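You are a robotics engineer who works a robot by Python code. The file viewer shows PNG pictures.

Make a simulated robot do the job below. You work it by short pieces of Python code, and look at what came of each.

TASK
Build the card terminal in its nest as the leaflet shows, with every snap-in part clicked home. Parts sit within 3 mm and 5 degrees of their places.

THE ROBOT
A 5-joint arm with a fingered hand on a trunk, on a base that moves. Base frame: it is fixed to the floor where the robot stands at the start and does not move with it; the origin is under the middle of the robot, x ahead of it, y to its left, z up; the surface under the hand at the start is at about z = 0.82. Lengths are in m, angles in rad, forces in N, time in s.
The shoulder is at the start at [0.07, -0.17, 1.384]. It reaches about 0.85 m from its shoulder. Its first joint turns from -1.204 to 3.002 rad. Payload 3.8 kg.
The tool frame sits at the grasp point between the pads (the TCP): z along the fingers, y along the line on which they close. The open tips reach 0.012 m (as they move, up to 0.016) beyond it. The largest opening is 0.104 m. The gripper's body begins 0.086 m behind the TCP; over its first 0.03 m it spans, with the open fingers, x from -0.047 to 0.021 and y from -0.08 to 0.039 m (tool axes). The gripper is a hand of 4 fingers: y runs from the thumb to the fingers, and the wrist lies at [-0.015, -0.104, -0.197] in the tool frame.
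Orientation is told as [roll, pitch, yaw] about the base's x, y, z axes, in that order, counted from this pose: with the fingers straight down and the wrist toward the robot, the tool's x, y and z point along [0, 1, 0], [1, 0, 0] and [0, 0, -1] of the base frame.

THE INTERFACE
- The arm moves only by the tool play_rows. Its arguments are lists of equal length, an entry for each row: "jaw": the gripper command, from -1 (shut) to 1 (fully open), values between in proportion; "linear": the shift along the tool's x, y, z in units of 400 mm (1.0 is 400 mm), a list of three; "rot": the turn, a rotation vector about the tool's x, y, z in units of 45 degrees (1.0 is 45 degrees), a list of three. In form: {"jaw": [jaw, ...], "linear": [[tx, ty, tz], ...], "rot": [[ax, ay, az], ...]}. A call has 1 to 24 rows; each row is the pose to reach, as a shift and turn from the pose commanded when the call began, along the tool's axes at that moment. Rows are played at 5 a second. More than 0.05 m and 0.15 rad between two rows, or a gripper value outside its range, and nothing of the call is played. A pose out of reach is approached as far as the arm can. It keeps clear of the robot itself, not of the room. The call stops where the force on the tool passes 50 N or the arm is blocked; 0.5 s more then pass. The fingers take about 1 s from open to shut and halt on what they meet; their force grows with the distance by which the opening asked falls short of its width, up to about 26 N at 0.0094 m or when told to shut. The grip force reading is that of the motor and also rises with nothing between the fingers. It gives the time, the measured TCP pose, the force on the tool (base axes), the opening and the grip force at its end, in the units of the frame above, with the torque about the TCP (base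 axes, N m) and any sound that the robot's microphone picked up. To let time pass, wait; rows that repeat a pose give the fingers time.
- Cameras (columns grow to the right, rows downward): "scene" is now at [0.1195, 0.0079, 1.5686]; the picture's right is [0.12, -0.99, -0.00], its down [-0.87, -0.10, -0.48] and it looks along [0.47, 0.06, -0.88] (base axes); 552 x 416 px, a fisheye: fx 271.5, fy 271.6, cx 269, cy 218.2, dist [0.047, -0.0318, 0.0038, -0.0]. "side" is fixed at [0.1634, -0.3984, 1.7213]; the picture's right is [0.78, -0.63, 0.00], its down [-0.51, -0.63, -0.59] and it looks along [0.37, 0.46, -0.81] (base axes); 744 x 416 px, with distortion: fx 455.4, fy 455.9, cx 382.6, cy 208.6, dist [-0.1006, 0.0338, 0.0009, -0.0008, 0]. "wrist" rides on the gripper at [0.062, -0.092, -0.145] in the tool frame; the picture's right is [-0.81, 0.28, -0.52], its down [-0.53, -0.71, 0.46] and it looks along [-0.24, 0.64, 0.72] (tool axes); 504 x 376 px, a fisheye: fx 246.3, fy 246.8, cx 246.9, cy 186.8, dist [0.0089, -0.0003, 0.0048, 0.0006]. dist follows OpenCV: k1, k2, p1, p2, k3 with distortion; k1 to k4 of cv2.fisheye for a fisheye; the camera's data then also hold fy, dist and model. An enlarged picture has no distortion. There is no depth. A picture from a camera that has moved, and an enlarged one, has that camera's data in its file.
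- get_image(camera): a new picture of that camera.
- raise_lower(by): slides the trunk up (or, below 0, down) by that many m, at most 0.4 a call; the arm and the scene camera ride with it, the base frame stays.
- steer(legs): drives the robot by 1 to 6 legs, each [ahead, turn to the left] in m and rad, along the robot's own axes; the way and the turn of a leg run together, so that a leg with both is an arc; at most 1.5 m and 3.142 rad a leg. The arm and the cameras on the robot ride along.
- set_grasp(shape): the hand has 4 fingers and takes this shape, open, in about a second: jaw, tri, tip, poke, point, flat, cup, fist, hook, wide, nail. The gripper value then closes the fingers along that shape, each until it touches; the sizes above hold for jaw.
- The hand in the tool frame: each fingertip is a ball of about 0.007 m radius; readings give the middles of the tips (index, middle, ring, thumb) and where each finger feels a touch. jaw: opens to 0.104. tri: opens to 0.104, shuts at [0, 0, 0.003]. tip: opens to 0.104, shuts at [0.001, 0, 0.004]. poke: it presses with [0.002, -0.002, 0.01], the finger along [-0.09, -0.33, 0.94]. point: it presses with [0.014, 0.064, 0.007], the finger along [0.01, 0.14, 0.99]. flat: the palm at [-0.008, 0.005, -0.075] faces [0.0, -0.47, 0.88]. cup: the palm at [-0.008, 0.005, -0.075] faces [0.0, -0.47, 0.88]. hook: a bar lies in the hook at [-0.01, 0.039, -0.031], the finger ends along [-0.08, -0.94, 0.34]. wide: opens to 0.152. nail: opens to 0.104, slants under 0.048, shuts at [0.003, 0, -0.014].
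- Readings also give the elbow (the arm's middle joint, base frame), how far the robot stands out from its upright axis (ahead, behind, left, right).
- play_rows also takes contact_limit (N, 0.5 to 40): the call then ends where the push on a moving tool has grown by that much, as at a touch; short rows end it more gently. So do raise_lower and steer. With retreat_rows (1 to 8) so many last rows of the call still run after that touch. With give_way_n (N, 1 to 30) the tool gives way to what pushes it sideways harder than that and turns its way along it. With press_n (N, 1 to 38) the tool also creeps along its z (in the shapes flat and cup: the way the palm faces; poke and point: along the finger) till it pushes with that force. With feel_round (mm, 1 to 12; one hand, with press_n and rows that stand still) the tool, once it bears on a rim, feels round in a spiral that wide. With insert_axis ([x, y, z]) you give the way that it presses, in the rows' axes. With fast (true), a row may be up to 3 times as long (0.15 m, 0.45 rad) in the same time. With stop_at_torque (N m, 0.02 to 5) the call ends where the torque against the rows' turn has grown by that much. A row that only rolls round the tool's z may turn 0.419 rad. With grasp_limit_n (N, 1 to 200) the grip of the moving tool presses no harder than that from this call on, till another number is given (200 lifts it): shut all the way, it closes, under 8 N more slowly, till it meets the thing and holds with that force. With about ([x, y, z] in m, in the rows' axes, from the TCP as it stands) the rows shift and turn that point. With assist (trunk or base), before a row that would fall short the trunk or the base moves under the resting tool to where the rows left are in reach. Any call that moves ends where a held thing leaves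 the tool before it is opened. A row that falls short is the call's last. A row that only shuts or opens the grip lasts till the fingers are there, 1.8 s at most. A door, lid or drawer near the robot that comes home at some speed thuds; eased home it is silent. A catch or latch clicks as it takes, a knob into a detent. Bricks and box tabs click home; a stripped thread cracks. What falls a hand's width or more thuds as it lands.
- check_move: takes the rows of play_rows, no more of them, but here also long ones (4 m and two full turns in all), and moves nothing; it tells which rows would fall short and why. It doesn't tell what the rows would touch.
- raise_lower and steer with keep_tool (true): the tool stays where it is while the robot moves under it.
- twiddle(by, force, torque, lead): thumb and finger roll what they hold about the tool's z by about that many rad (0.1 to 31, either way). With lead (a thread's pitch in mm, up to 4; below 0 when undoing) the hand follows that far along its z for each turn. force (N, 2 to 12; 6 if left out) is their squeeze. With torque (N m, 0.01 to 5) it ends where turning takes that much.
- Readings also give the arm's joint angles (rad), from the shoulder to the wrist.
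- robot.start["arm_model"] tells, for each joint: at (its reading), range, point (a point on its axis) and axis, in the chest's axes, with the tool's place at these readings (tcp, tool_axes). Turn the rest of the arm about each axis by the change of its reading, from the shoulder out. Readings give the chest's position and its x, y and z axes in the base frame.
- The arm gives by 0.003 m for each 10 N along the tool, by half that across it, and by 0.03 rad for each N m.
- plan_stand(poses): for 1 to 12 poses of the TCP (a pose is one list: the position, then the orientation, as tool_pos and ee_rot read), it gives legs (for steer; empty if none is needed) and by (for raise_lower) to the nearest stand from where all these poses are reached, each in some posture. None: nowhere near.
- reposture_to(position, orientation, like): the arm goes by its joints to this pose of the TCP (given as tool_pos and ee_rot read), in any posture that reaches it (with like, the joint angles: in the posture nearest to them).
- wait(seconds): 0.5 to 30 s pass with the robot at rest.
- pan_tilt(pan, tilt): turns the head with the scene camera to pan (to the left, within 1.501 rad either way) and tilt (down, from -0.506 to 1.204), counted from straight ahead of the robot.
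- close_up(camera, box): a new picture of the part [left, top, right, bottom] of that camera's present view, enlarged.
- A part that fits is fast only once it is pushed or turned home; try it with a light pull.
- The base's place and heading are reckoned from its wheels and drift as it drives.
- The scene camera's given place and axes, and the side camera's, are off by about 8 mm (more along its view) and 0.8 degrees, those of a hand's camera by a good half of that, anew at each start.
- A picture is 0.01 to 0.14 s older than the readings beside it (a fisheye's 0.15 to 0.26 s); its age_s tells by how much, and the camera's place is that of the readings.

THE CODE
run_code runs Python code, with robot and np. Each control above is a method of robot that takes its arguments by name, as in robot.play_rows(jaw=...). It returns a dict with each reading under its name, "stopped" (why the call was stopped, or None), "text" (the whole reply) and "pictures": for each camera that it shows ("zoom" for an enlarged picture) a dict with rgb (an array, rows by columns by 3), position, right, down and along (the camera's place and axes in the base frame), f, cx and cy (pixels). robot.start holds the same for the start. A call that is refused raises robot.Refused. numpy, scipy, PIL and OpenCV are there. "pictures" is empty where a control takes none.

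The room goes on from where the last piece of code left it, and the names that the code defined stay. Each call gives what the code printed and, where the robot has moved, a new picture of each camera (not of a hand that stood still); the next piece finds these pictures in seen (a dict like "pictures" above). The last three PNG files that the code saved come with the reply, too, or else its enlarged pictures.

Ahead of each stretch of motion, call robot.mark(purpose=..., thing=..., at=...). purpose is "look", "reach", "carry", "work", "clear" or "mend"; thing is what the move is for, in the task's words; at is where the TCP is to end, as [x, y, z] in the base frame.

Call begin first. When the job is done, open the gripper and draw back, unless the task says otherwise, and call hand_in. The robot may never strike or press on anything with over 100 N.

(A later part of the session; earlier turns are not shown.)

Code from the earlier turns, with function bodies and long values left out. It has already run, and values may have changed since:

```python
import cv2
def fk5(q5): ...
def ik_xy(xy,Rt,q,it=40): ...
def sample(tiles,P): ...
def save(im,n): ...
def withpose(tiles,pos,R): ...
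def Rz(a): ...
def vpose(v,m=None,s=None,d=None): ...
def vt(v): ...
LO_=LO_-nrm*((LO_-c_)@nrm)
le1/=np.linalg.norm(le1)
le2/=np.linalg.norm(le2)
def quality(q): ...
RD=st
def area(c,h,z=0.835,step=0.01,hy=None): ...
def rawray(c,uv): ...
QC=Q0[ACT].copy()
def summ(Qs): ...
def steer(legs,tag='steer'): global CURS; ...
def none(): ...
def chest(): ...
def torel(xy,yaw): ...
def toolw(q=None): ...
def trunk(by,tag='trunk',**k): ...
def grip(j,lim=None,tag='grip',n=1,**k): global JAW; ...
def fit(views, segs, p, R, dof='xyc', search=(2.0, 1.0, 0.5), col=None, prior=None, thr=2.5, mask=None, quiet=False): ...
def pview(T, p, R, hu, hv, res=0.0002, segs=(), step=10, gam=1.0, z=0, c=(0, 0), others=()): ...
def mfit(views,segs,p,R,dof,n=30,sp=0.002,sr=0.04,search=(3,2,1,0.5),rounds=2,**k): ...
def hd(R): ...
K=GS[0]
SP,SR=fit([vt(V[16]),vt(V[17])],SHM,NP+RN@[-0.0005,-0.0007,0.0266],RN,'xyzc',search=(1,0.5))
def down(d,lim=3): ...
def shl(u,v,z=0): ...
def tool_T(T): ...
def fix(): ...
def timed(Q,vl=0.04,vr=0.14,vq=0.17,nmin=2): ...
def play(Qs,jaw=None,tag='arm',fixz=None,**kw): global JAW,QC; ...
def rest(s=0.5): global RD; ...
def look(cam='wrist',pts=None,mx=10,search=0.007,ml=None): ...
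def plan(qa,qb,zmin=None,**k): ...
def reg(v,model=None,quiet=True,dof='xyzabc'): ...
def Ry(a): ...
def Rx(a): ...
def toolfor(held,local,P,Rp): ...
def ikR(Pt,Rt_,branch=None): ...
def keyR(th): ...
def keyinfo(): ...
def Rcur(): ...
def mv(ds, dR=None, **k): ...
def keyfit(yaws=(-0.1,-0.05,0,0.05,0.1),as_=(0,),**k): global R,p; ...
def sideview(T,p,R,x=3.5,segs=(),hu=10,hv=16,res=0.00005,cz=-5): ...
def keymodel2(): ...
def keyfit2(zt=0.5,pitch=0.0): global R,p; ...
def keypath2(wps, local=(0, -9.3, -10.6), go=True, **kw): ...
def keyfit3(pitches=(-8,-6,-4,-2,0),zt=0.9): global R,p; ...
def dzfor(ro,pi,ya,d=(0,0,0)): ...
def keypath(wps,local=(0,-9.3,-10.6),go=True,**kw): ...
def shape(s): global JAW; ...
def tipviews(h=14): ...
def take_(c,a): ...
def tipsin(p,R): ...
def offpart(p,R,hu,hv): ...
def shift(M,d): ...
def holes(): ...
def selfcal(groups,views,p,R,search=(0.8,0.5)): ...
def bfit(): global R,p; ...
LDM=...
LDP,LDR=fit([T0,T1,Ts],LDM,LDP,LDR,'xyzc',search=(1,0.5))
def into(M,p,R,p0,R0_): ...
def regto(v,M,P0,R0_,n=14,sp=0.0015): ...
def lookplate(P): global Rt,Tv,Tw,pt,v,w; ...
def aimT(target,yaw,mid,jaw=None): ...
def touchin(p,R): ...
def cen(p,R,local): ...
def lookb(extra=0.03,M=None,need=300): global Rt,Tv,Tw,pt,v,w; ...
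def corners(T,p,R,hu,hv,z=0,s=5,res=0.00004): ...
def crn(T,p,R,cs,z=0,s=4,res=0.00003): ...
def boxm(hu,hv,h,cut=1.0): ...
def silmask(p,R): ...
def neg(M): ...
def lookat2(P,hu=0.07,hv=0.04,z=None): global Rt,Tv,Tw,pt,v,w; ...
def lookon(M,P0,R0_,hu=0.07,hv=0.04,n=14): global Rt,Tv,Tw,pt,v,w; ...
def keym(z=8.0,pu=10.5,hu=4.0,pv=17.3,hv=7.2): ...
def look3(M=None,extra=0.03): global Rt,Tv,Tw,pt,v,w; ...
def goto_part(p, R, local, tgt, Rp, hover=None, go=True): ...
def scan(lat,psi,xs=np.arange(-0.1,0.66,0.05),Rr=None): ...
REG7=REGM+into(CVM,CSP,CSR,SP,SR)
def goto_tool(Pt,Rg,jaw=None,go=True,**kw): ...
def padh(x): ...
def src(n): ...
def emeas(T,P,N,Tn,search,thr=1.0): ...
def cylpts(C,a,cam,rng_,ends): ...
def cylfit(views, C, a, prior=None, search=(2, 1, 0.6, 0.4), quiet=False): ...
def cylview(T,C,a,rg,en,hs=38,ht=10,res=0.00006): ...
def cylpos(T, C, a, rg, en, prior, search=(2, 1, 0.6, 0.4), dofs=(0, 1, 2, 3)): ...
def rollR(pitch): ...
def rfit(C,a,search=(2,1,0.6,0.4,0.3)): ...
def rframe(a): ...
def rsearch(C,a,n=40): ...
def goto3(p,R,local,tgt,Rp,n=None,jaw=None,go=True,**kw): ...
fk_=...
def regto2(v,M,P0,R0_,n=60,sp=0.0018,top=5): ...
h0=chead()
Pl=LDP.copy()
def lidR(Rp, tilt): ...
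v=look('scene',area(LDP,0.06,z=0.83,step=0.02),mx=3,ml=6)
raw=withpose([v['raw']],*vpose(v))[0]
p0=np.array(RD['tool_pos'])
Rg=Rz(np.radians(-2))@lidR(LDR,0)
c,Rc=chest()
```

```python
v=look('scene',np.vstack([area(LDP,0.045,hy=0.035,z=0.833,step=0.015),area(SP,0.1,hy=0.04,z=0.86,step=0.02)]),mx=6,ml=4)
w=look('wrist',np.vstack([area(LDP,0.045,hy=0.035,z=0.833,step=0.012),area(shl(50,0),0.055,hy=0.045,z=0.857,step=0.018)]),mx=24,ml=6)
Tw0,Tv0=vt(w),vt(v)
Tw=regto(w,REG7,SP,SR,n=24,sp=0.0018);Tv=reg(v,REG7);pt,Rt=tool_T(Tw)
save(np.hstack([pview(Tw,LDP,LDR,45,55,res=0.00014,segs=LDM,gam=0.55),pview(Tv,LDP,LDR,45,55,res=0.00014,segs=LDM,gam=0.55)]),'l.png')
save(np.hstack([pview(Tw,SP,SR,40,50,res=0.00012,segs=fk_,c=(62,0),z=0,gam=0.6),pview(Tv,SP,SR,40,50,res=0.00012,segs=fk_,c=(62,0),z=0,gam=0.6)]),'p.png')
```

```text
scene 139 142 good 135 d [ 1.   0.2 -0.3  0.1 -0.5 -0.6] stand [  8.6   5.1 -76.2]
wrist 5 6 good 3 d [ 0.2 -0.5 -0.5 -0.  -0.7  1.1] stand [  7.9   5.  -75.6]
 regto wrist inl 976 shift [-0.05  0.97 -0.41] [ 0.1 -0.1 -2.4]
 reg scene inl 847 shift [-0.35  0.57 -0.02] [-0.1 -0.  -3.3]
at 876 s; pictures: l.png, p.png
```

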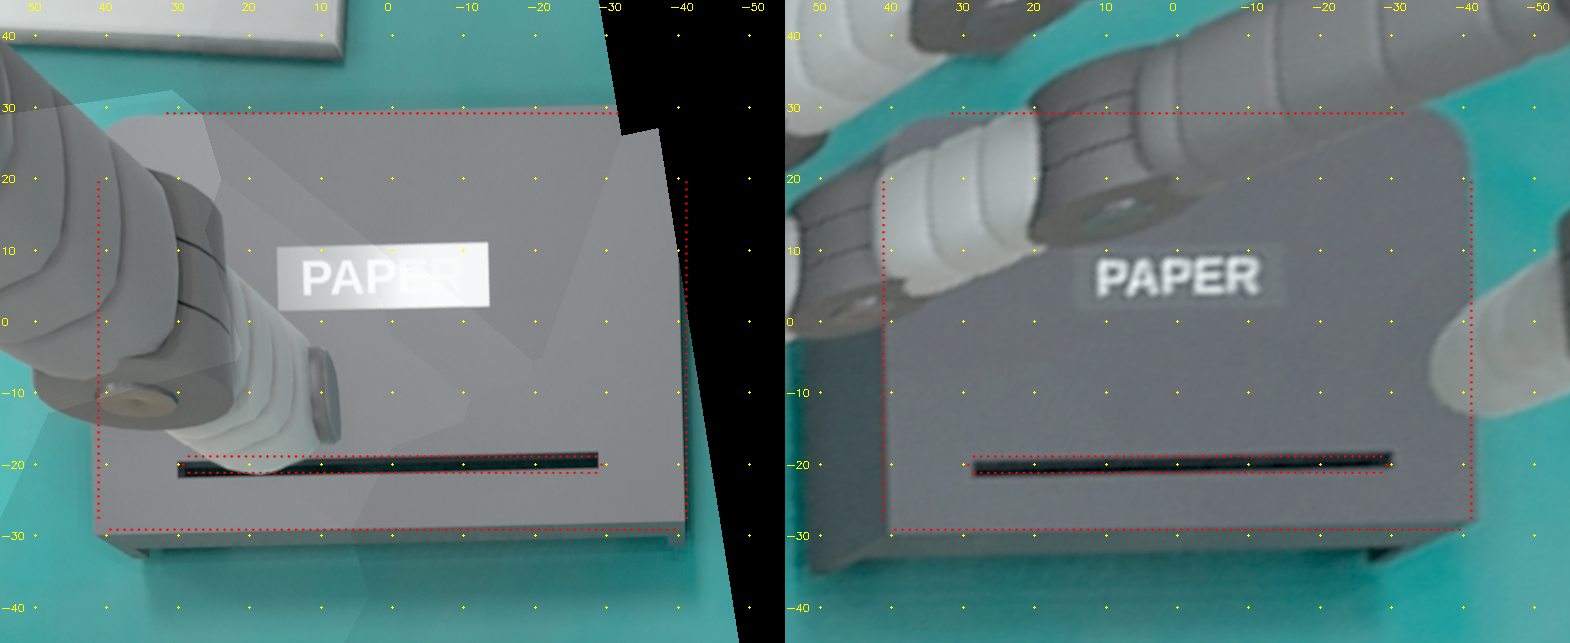

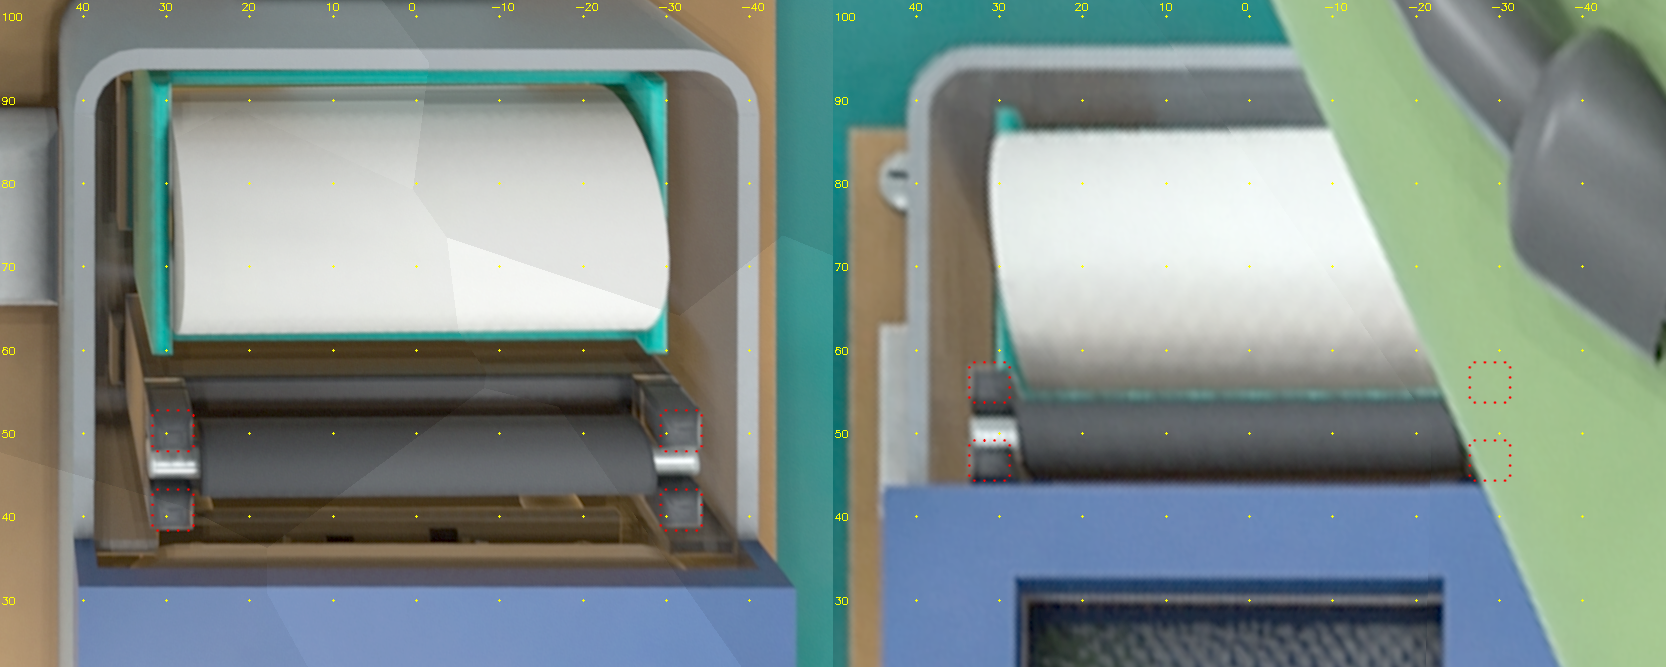

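```python
Lp,LR=mfit([Tw,Tv],LDM,LDP,LDR@Rz(-0.02),'xyzc',n=15,sp=0.001,sr=0.015,search=(1.5,1,0.5))
print(Lp,np.degrees(hd(LR)))
def faceview(T,p,R,uu,hv=46,z0=3,z1=-21,res=0.00006,gam=0.5):
    k=K/1000;ys=np.arange(hv,-hv,-res*1000);zs=np.arange(z0,z1,-res*1000)
    G=p+uu*k*R[:,0]+ys[None,:,None]*k*R[:,1]+zs[:,None,None]*k*R[:,2]
    im=np.ascontiguousarray((255*(sample(T,G)/255.)**gam).astype(np.uint8))
    for z in range(0,z1,-2):
        r_=int((z0-z)/res/1000);cv2.putText(im,str(z),(1,r_+4),0,0.4,(255,255,0))
        for y in range(-44,45,4): cv2.drawMarker(im,(int((hv-y)/res/1000),r_),(255,255,0),cv2.MARKER_CROSS,2)
    for y in range(-44,45,4): cv2.putText(im,str(y),(int((hv-y)/res/1000)-8,12),0,0.4,(255,255,0))
    return im
save(np.vstack([faceview(Tw,Lp,LR,-29.15),faceview(Tv,Lp,LR,-29.15)]),'f.png')
save(np.hstack([pview(Tw,Lp,LR,45,55,res=0.00014,segs=LDM,gam=0.55),pview(Tv,Lp,LR,45,55,res=0.00014,segs=LDM,gam=0.55)]),'l.png')
```

```text
fit inl 448/716 moved mm/mrad [ 0.    0.   -0.    0.    0.   -0.02] sd [0.04 0.05 0.07 1.4 ]
[0.6388 0.1682 0.8399] 89.7992292455897
at 876 s; pictures: f.png, l.png
```

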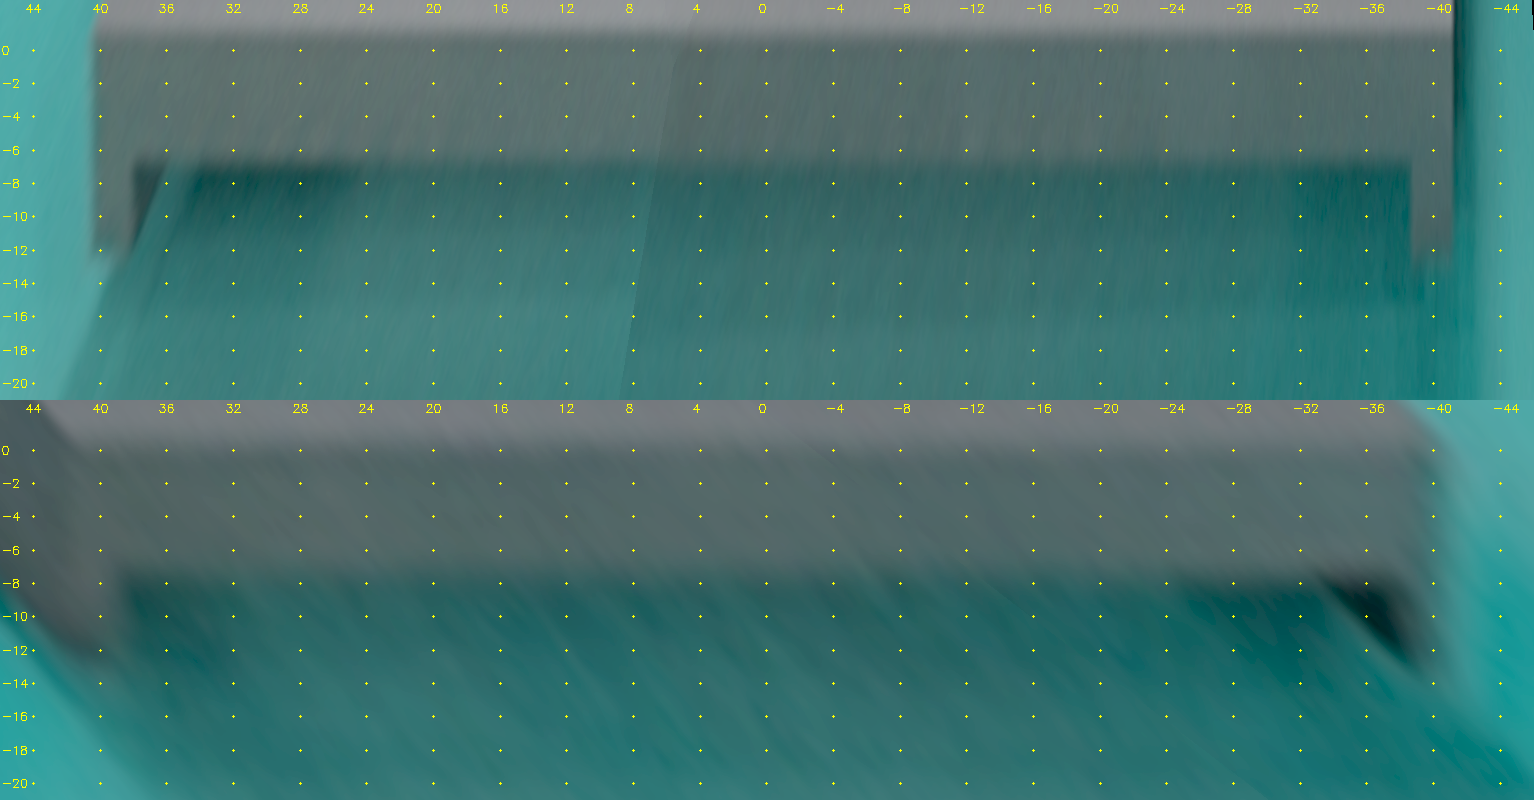

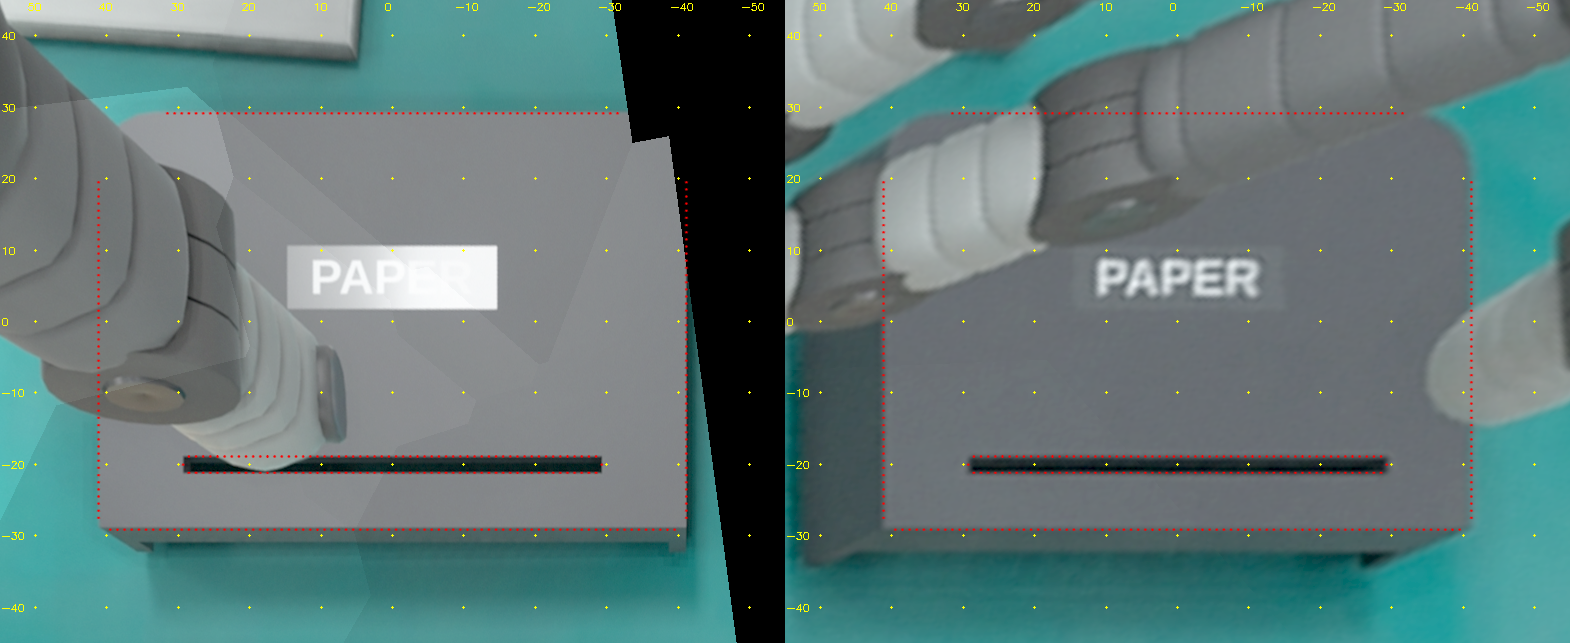

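```python
LDP,LDR=Lp,LR
Rg=Rz(np.radians(-3))@lidR(LDR,0)
Pt=LDP+LDR@np.array([0.001,0,0])
qb=ikR(Pt,Rg);print(qb,quality(qb))
Qs=timed(plan(QC,qb));summ(Qs);play(Qs)
trunk(0.872-toolw()[0][2]);rest()
def looklid():
    global w,v,Tw,Tv,pt,Rt
    a=area(LDP,0.045,hy=0.035,z=0.836,step=0.014);v=look('scene',a,mx=3,ml=4);w=look('wrist',a,mx=16,ml=3)
    Tw=regto(w,LDM,LDP,LDR,n=24,sp=0.002);Tv=regto(v,LDM,LDP,LDR,n=6);pt,Rt=tool_T(Tw)
    print('tips in lid',np.round((pt+np.array(RD['fingertips'])@Rt.T-LDP)@LDR/K*1000,1).tolist(),'arm',np.round((toolw()[0]-LDP)@LDR*1000,1),'cam',np.round((pt-LDP)@LDR*1000,1))
    save(np.hstack([pview(Tw,LDP,LDR,45,60,res=0.00015,segs=LDM,gam=0.55),pview(Tv,LDP,LDR,45,60,res=0.00015,segs=LDM,gam=0.55)]),'l.png')
looklid()
```

```text
[-1.1156  2.1241  0.7468  1.6088  0.6709] (np.float64(0.05585504160731856), array([ 2.5134, -2.0246]), np.float64(0.03634003080132753))
5 rows; min [ 0.386  -0.5485 -0.2939] max [ 0.408  -0.4966 -0.2459] tilt 6.0
arm [0.6175, 0.2109, 0.9436] F [-0.6, 1.4, -0.1] w 0.1029 g 0.1 
  dq [ 1. -3.  3. -9. -4.] chest z 1.1919
trunk [0.6158, 0.2114, 0.8713] F [-0.2, 0.3, -0.4] w 0.1029 g 0.0 
  chest z 1.1192 moved -0.0727 dq [ 1. -2.  5. -7. -3.]
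rest z 0.8711 w 0.1029 g 0.1 ['mean force: [-0.3, 0.11, 0.0]']
scene 157 158 good 149 d [ 0.1 -0.4  0.3 -0.  -1.1 -1.5] stand [  9.5   5.  -76.2]
wrist 3 3 good 3 d [ 0.2  0.1  0.2 -0.1 -0.4  0.2] stand [  9.1   4.9 -76.5]
 regto wrist inl 244 shift [ 0.75  0.84 -3.82] [ 0.   0.1 -2.5]
 regto scene inl 272 shift [ 0.28 -0.78 -0.9 ] [-0.1 -0.  -2.4]
tips in lid [[-6.5, 56.5, 32.0], [9.2, 58.5, 31.6], [23.3, -7.8, 89.6], [-3.8, -58.1, 32.8]] arm [ 1.   0.4 33.4] cam [-1.5  0.3 35.8]
at 879 s; pictures: scene, wrist, side, l.png
```

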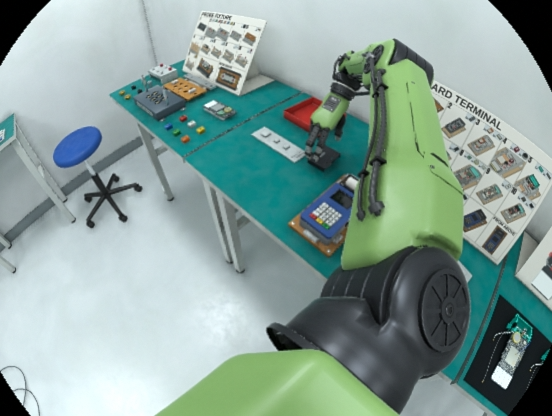

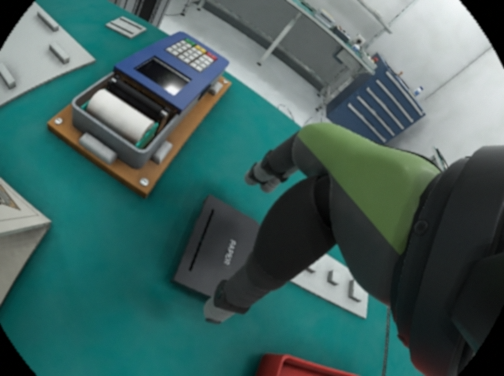

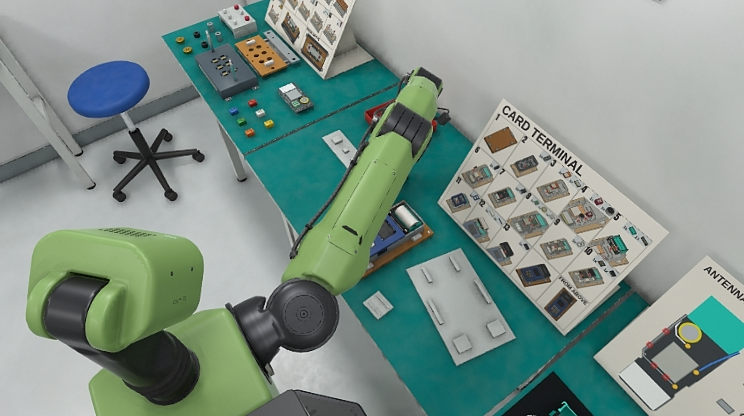

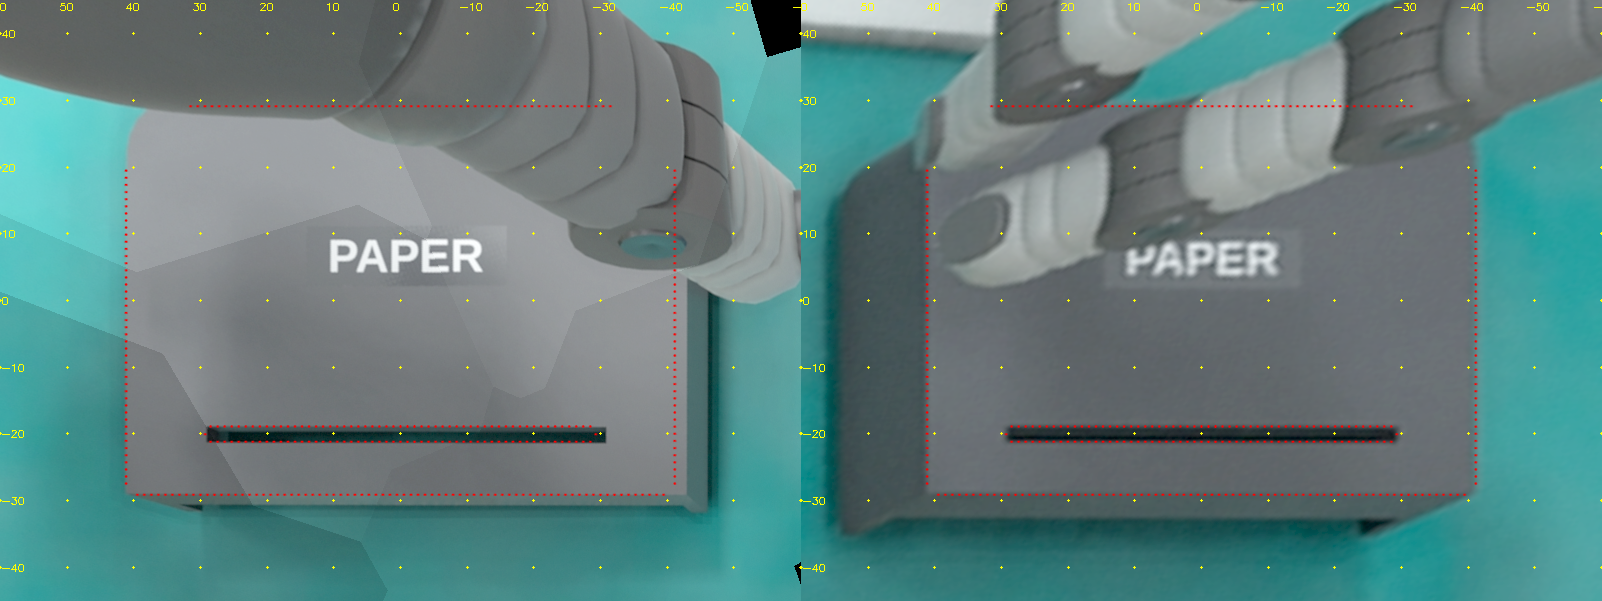

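```python
Tw=regto2(w,LDM,LDP,LDR,n=40,sp=0.0012);pt,Rt=tool_T(Tw)
print('tips in lid',np.round((pt+np.array(RD['fingertips'])@Rt.T-LDP)@LDR/K*1000,1).tolist(),'arm',np.round((toolw()[0]-LDP)@LDR*1000,1),'cam',np.round((pt-LDP)@LDR*1000,1))
save(pview(Tw,LDP,LDR,45,60,res=0.00015,segs=LDM,gam=0.55),'l.png')
```

```text
inl 242 shift [ 0.94  1.37 -4.6 ] [-0.1  0.1 -4.9]
 inl 241 shift [ 0.96  1.42 -4.68] [-0.1  0.1 -4.9]
 inl 215 shift [ 1.   -3.91 -4.95] [-0.1  0.  -4.7]
 inl 212 shift [-0.34 -1.98  0.13] [-0.1  0.  -5.3]
 inl 212 shift [-0.34 -1.98  0.12] [-0.1  0.  -5.3]
tips in lid [[-6.8, 56.0, 32.7], [8.9, 58.0, 32.4], [23.1, -8.3, 90.4], [-3.8, -58.7, 33.5]] arm [ 1.   0.4 33.4] cam [-1.6 -0.2 36.6]
at 879 s; pictures: l.png
```

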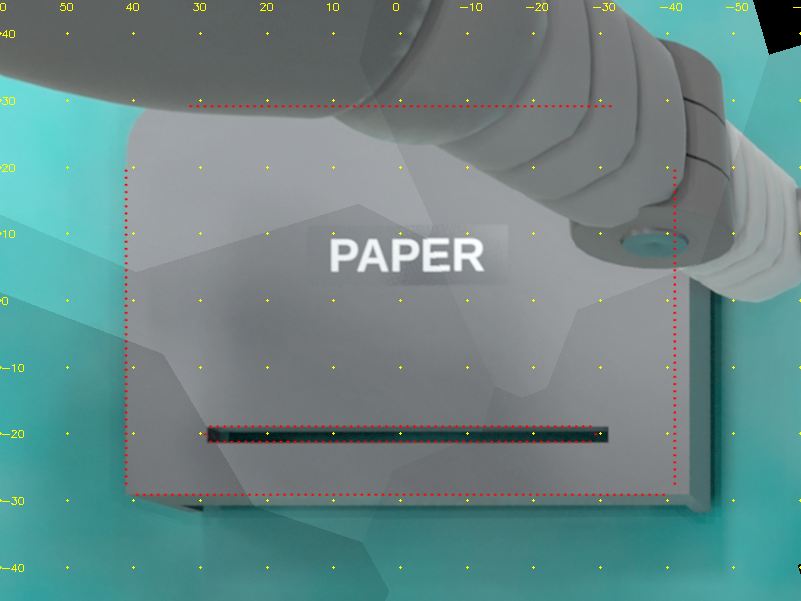

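```python
q=fit([vt(w)],LDM,LDP+LDR@np.array([-0.34,-1.98,0.13])/1000,LDR@Rz(-0.005),'xyzc',search=(0.6,0.4))
D=LDR@q[1].T;pc,Rc_=vpose(w);Tw=withpose(w['tiles'],LDP+D@(pc-q[0]),D@Rc_);pt,Rt=tool_T(Tw)
tl=(pt+np.array(RD['fingertips'])@Rt.T-LDP)@LDR/K*1000;print(np.round(tl,1))
im0=pview(Tw,LDP,LDR,45,60,res=0.00015,segs=LDM,gam=0.55)
d=(tl[[0,1,3],2].mean()+5.8)*K/1000;print(d)
p0=np.array(RD['tool_pos']);robot.mark(purpose='reach',thing='paper lid',at=[p0[0],p0[1],p0[2]-d])
down(d,4);rest()
a=area(LDP,0.06,hy=0.035,z=0.836,step=0.014);v=look('scene',a,mx=3,ml=4);w=look('wrist',a,mx=16,ml=3)
Tw=regto2(w,LDM,LDP,LDR,n=30,sp=0.0012);pt,Rt=tool_T(Tw)
print('tips in lid',np.round((pt+np.array(RD['fingertips'])@Rt.T-LDP)@LDR/K*1000,1).tolist(),'arm',np.round((toolw()[0]-LDP)@LDR*1000,1),'cam',np.round((pt-LDP)@LDR*1000,1))
save(np.hstack([im0,pview(Tw,LDP,LDR,45,60,res=0.00015,segs=LDM,gam=0.55)]),'l.png')
save(pview(vt(v),LDP,LDR,45,75,res=0.00015,segs=LDM,gam=0.55),'l2.png')
```

```text
fit inl 208/358 moved mm/mrad [-0.    0.01 -0.01  0.    0.    0.14] sd [0.05 0.09 0.16 1.65]
[[ -5.5  59.3  28. ]
 [ 10.2  61.3  27.7]
 [ 24.4  -4.9  85.7]
 [ -2.6 -55.3  28.8]]
0.03426162262050404
trunk [0.6161, 0.2123, 0.8358] F [-0.6, -0.5, 0.0] w 0.1029 g 0.1 
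  chest z 1.084 moved -0.0352 dq [ 1. -2.  2. -5. -1.]
rest z 0.8359 w 0.1029 g 0.2 ['mean force: [0.25, 0.21, 0.08]']
scene 151 156 good 152 d [ 0.7  0.2 -0.2 -0.  -1.1 -1.5] stand [  8.8   5.  -76.3]
wrist 3 3 good 2 d [ 0.   0.3  0.1  0.3 -0.1  0.1] stand [  8.6   5.2 -76. ]
 inl 218 shift [ 0.89  2.86 -3.3 ] [ 0.   0.  -6.7]
 inl 217 shift [ 0.9   2.89 -3.34] [ 0.   0.  -6.7]
 inl 211 shift [ 0.78  2.61 -3.01] [-0.  0. -7.]
 inl 210 shift [ 0.78  2.6  -2.99] [-0.  0. -7.]
 inl 210 shift [ 0.76  2.58 -2.96] [-0.   0.  -6.9]
tips in lid [[-6.2, 54.8, -3.9], [9.5, 56.8, -4.3], [23.7, -9.3, 54.0], [-3.1, -59.8, -2.8]] arm [ 1.9  0.7 -1.8] cam [-1.  -1.4 -0.2]
at 882 s; pictures: scene, wrist, side, l.png, l2.png
```

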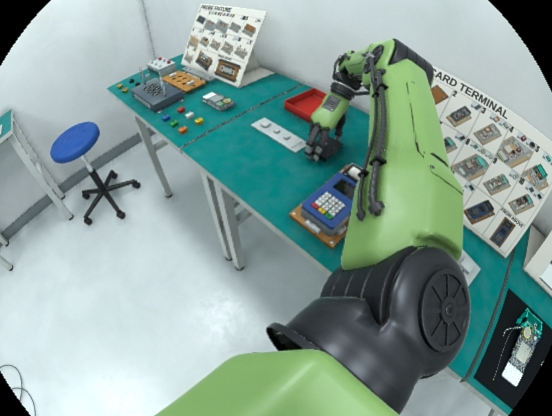

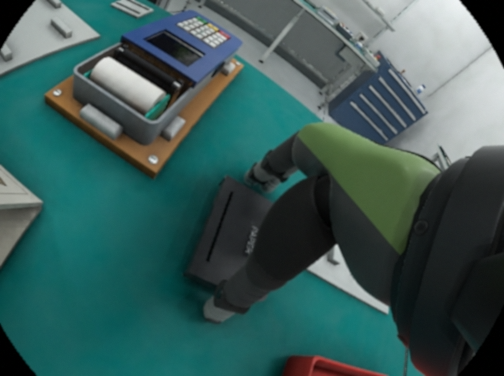

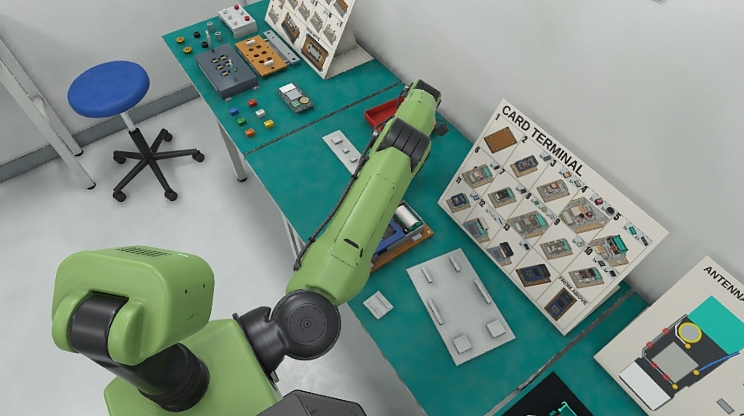

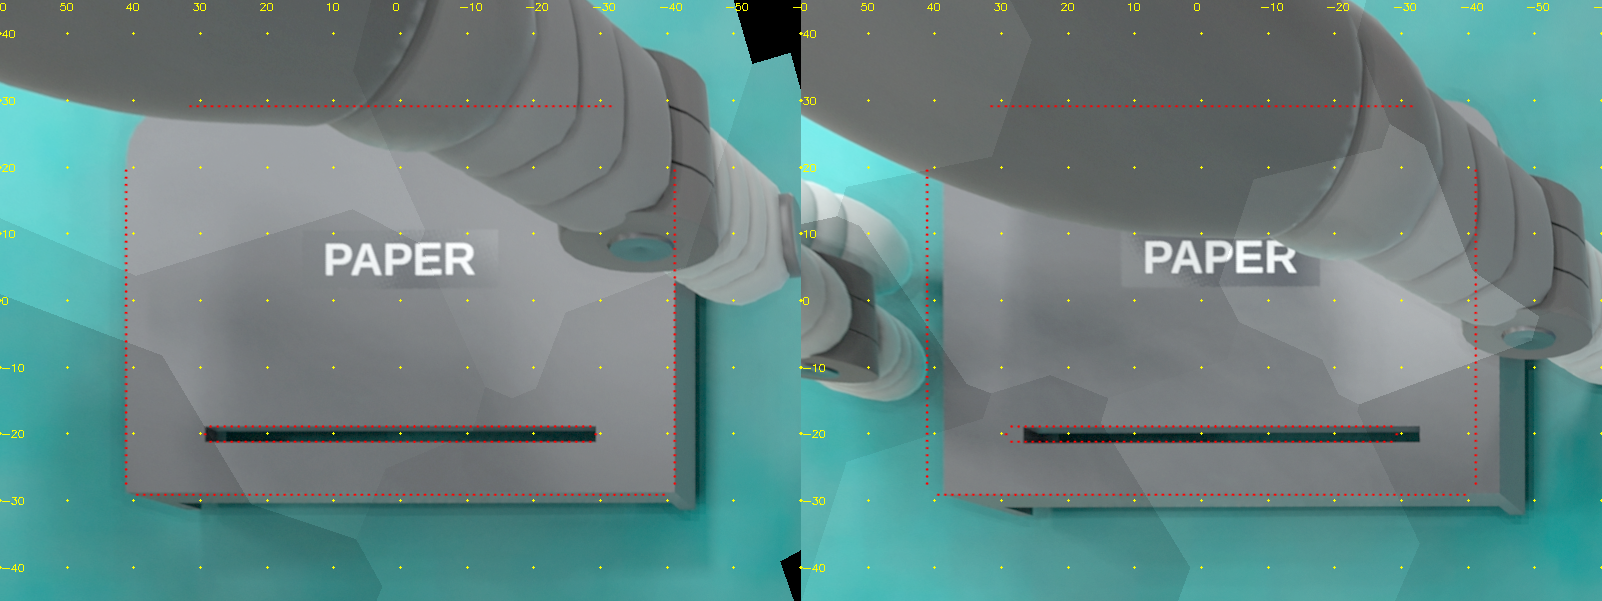

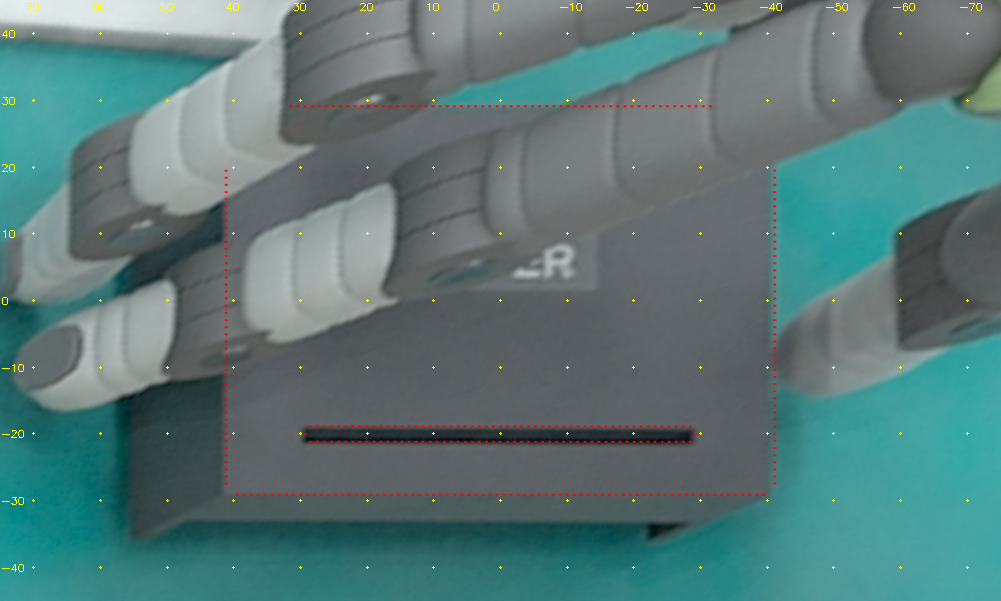

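```python
grip(-1,10);rest()
print(RD['touch'],RD['fingertips'])
assert RD['gripper_width']>0.07
p0=np.array(RD['tool_pos']);robot.mark(purpose='carry',thing='paper lid',at=[p0[0],p0[1],p0[2]+0.05])
trunk(0.05);rest()
print(RD['touch'],RD['fingertips'])
p=toolw()[0];a=area(p,0.05,hy=0.04,z=p[2],step=0.014);v=look('scene',a,mx=3,ml=4);w=look('wrist',a,mx=16,ml=4);Tw,Tv=vt(w),vt(v);pt,Rt=tool_T(Tw)
P1=LDP+(toolw()[0]-[0,0,0])*0+np.array([0,0,RD['tool_pos'][2]-p0[2]])
save(np.hstack([pview(Tw,P1,LDR,45,60,res=0.00015,segs=LDM,gam=0.55),pview(Tv,P1,LDR,45,60,res=0.00015,segs=LDM,gam=0.55)]),'l.png')
```

```text
grip [0.6158, 0.2122, 0.8359] F [-0.1, 0.1, 0.0] w 0.088 g 3.9 | mean force: [-0.07, 0.16, 0.12] | touch: [-, [-0.0087, 0.0393, 0.0045], -, [-0.0004, -0.0454, 0.0017]]
  tips [[9.6, 56.1, 4.2], [-9.2, 45.6, 4.3], [-25.4, -6.8, -54.5], [0.1, -52.5, 3.6]]
rest z 0.8361 w 0.088 g 9.8 ['mean force: [0.47, 0.13, 0.38]', 'touch: [[0.0094, 0.0437, -0.0005], [-0.0098, 0.0428, 0.0035], -, [0.001, -0.0405, 0.0014]]']
[[0.0094, 0.0437, -0.0005], [-0.0098, 0.0428, 0.0035], None, [0.001, -0.0405, 0.0014]] [[0.009, 0.0506, 0.0055], [-0.0095, 0.0477, 0.0047], [-0.0259, -0.0069, -0.0579], [0.0009, -0.0478, 0.0041]]
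trunk [0.6165, 0.2121, 0.885] F [-0.4, -0.7, -0.5] w 0.0868 g 10.1 | touch: [[0.0093, 0.0415, -0.0013], [-0.0094, 0.0412, 0.0042], -, [0.0002, -0.0427, 0.0022]]
  chest z 1.1323 moved 0.0481 dq [ 2. -2.  2. -2. -1.]
rest z 0.8856 w 0.0868 g 9.9 ['mean force: [-0.39, 0.23, -0.07]', 'touch: [[0.0091, 0.0409, -0.0005], [-0.0099, 0.0414, 0.0042], -, [-0.0003, -0.0418, 0.0018]]']
[[0.0091, 0.0409, -0.0005], [-0.0099, 0.0414, 0.0042], None, [-0.0003, -0.0418, 0.0018]] [[0.0081, 0.0489, 0.0038], [-0.0087, 0.0477, 0.0036], [-0.0253, -0.0052, -0.0651], [-0.0004, -0.0478, 0.0041]]
scene 153 154 good 148 d [ 1.   0.3 -0.2 -0.  -0.8 -1.1] stand [  8.6   5.1 -76.4]
wrist 0 0 good 0 d [0. 0. 0. 0. 0. 0.] stand [  8.6   5.1 -76.4]
at 885 s; pictures: scene, wrist, side, l.png
```

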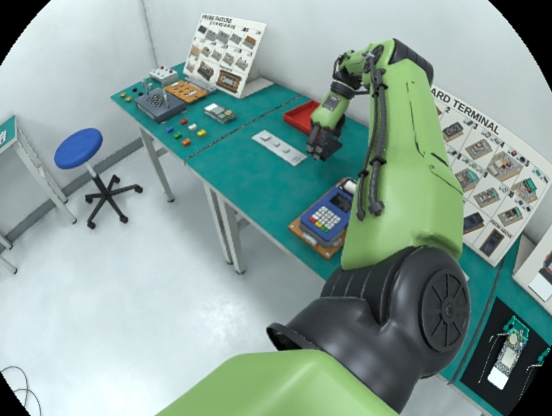

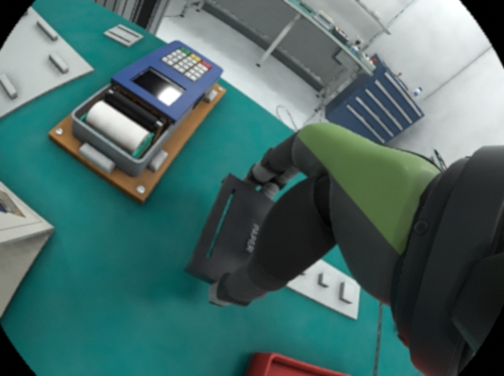

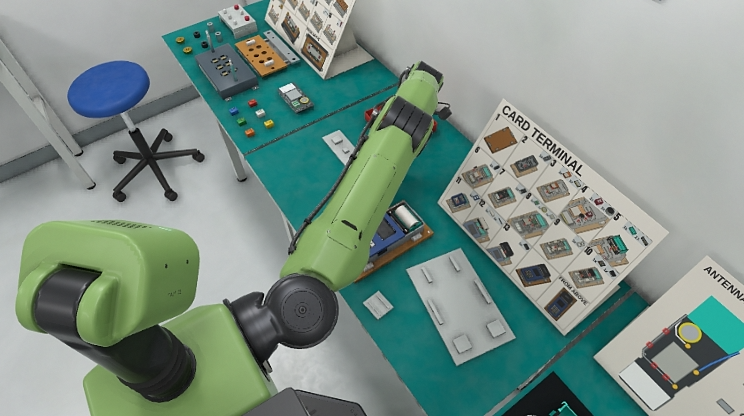

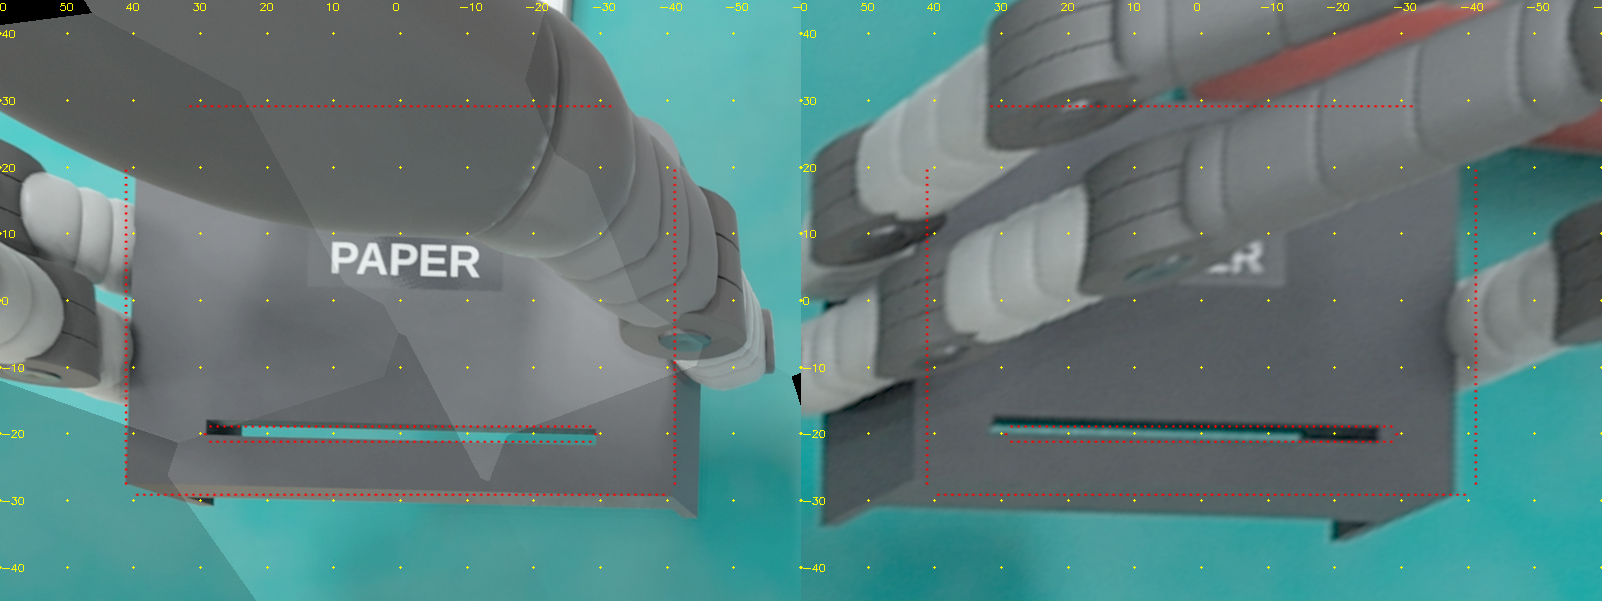

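```python
A_=lambda *x:np.array(x,float)
def lidm(cam_side):
    top=[(A_(29.15,-32,0),A_(29.15,32,0),0),(A_(-29.15,40,0),A_(-29.15,-40,0),0),(A_(20,41.05,0),A_(-28,41.05,0),0),(A_(-28,-41.05,0),A_(20,-41.05,0),0)]
    slot=[(A_(-18.9,-29,0),A_(-18.9,29,0),0),(A_(-21.2,29,0),A_(-21.2,-29,0),0)]+[(A_(-19.2,29.3,0),A_(-20.9,29.3,0),0),(A_(-20.9,-29.3,0),A_(-19.2,-29.3,0),0)]*6
    return top+top[2:]+slot
LDM2=lidm(0)
Lh,LhR=mfit([Tw],LDM2,P1+LDR@A_(0.0006,-0.0003,0),LDR@Rz(-0.025),'xyzabc',n=20,sp=0.0006,sr=0.015,search=(1.2,0.8,0.5),prior=dict(a=0.01,b=0.02,z=0.002))
print('in tool',np.round(Rt.T@(Lh-pt)*1000,2),np.round(Rt.T@LhR,3))
print('touch in lid',[None if t is None else np.round((pt+Rt@np.array(t)-Lh)@LhR/K*1000,1).tolist() for t in RD['touch']])
save(np.hstack([pview(Tw,Lh,LhR,45,60,res=0.00015,segs=LDM2,gam=0.55),pview(Tv,Lh,LhR,45,60,res=0.00015,segs=LDM2,gam=0.55)]),'l.png')
save(np.vstack([faceview(Tw,Lh,LhR,-29.15),faceview(Tv,Lh,LhR,-29.15)]),'f.png')
HLD=(Rt.T@(Lh-pt),Rt.T@LhR)
Pt,Rg=toolfor(HLD,(0,0,0),shl(67,0,35),SR)
qb=ikR(Pt,Rg,'fan');print(qb,quality(qb),fk5(qb)[0]);Qs=timed(plan(QC,qb));P=summ(Qs)
cz=Pt[2]-fk5(qb)[0][2];print('chest z needed',cz,'now',chest()[0][2])
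for q in Qs:
    p_,R_,pts,axs=fk5(q);c,Rc=chest();c=np.r_[c[:2],cz];print(np.round(c+Rc@p_,3),np.round(c+Rc@pts[3],3),np.round(c+Rc@(p_+R_@A_(0.062,-0.092,-0.145)),3),'tilt %.1f'%np.degrees(np.arccos(min(1,-R_[2,2]))))
```

```text
fit inl 284/464 moved mm/mrad [ 0.06  0.1  -0.19  2.35  0.24  0.18] sd [0.21 0.33 0.69 7.84 4.46 2.24]
in tool [-1.04 -0.   -1.12] [[-0.999  0.038 -0.023]
 [ 0.038  0.999 -0.024]
 [ 0.022 -0.025 -0.999]]
touch in lid [[-8.5, 40.9, -1.8], [10.5, 40.6, -6.1], None, [-2.3, -41.5, -1.9]]
[-0.9443  1.2719  1.61   -0.0589  1.2576] (np.float64(0.09296403738360298), array([ 0.7033, -0.0785]), np.float64(0.20759452953159352)) [ 0.2681 -0.5011 -0.5161]
14 rows; min [ 0.2681 -0.5495 -0.5161] max [ 0.4029 -0.5011 -0.2563] tilt 2.0
chest z needed 1.408770478894954 now 1.1323
[0.639 0.166 1.152] [0.744 0.171 1.349] [0.724 0.095 1.297] tilt 0.0
[0.638 0.156 1.129] [0.744 0.151 1.326] [0.717 0.078 1.274] tilt 0.0
[0.636 0.143 1.098] [0.74  0.124 1.295] [0.704 0.055 1.243] tilt 0.0
[0.633 0.131 1.068] [0.733 0.098 1.266] [0.688 0.035 1.213] tilt 0.0
[0.628 0.12  1.041] [0.723 0.073 1.239] [0.67  0.017 1.186] tilt 0.0
[0.623 0.108 1.017] [0.711 0.05  1.214] [0.65  0.001 1.161] tilt 0.0
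[0.617 0.098 0.994] [0.696 0.028 1.191] [ 0.63  -0.013  1.139] tilt 0.0
[0.611 0.087 0.973] [0.68  0.007 1.17 ] [ 0.608 -0.024  1.117] tilt 0.0
[0.604 0.077 0.953] [ 0.662 -0.011  1.151] [ 0.587 -0.033  1.098] tilt 0.1
[0.597 0.068 0.936] [ 0.643 -0.028  1.133] [ 0.565 -0.039  1.081] tilt 0.1
[0.59  0.058 0.92 ] [ 0.622 -0.042  1.118] [ 0.544 -0.043  1.065] tilt 0.0
[0.583 0.049 0.906] [ 0.601 -0.054  1.104] [ 0.524 -0.045  1.051] tilt 0.3
[0.579 0.041 0.896] [ 0.586 -0.061  1.095] [ 0.51  -0.045  1.042] tilt 1.2
[0.578 0.036 0.892] [ 0.579 -0.064  1.093] [ 0.505 -0.046  1.038] tilt 2.0
at 885 s; pictures: l.png, f.png
```

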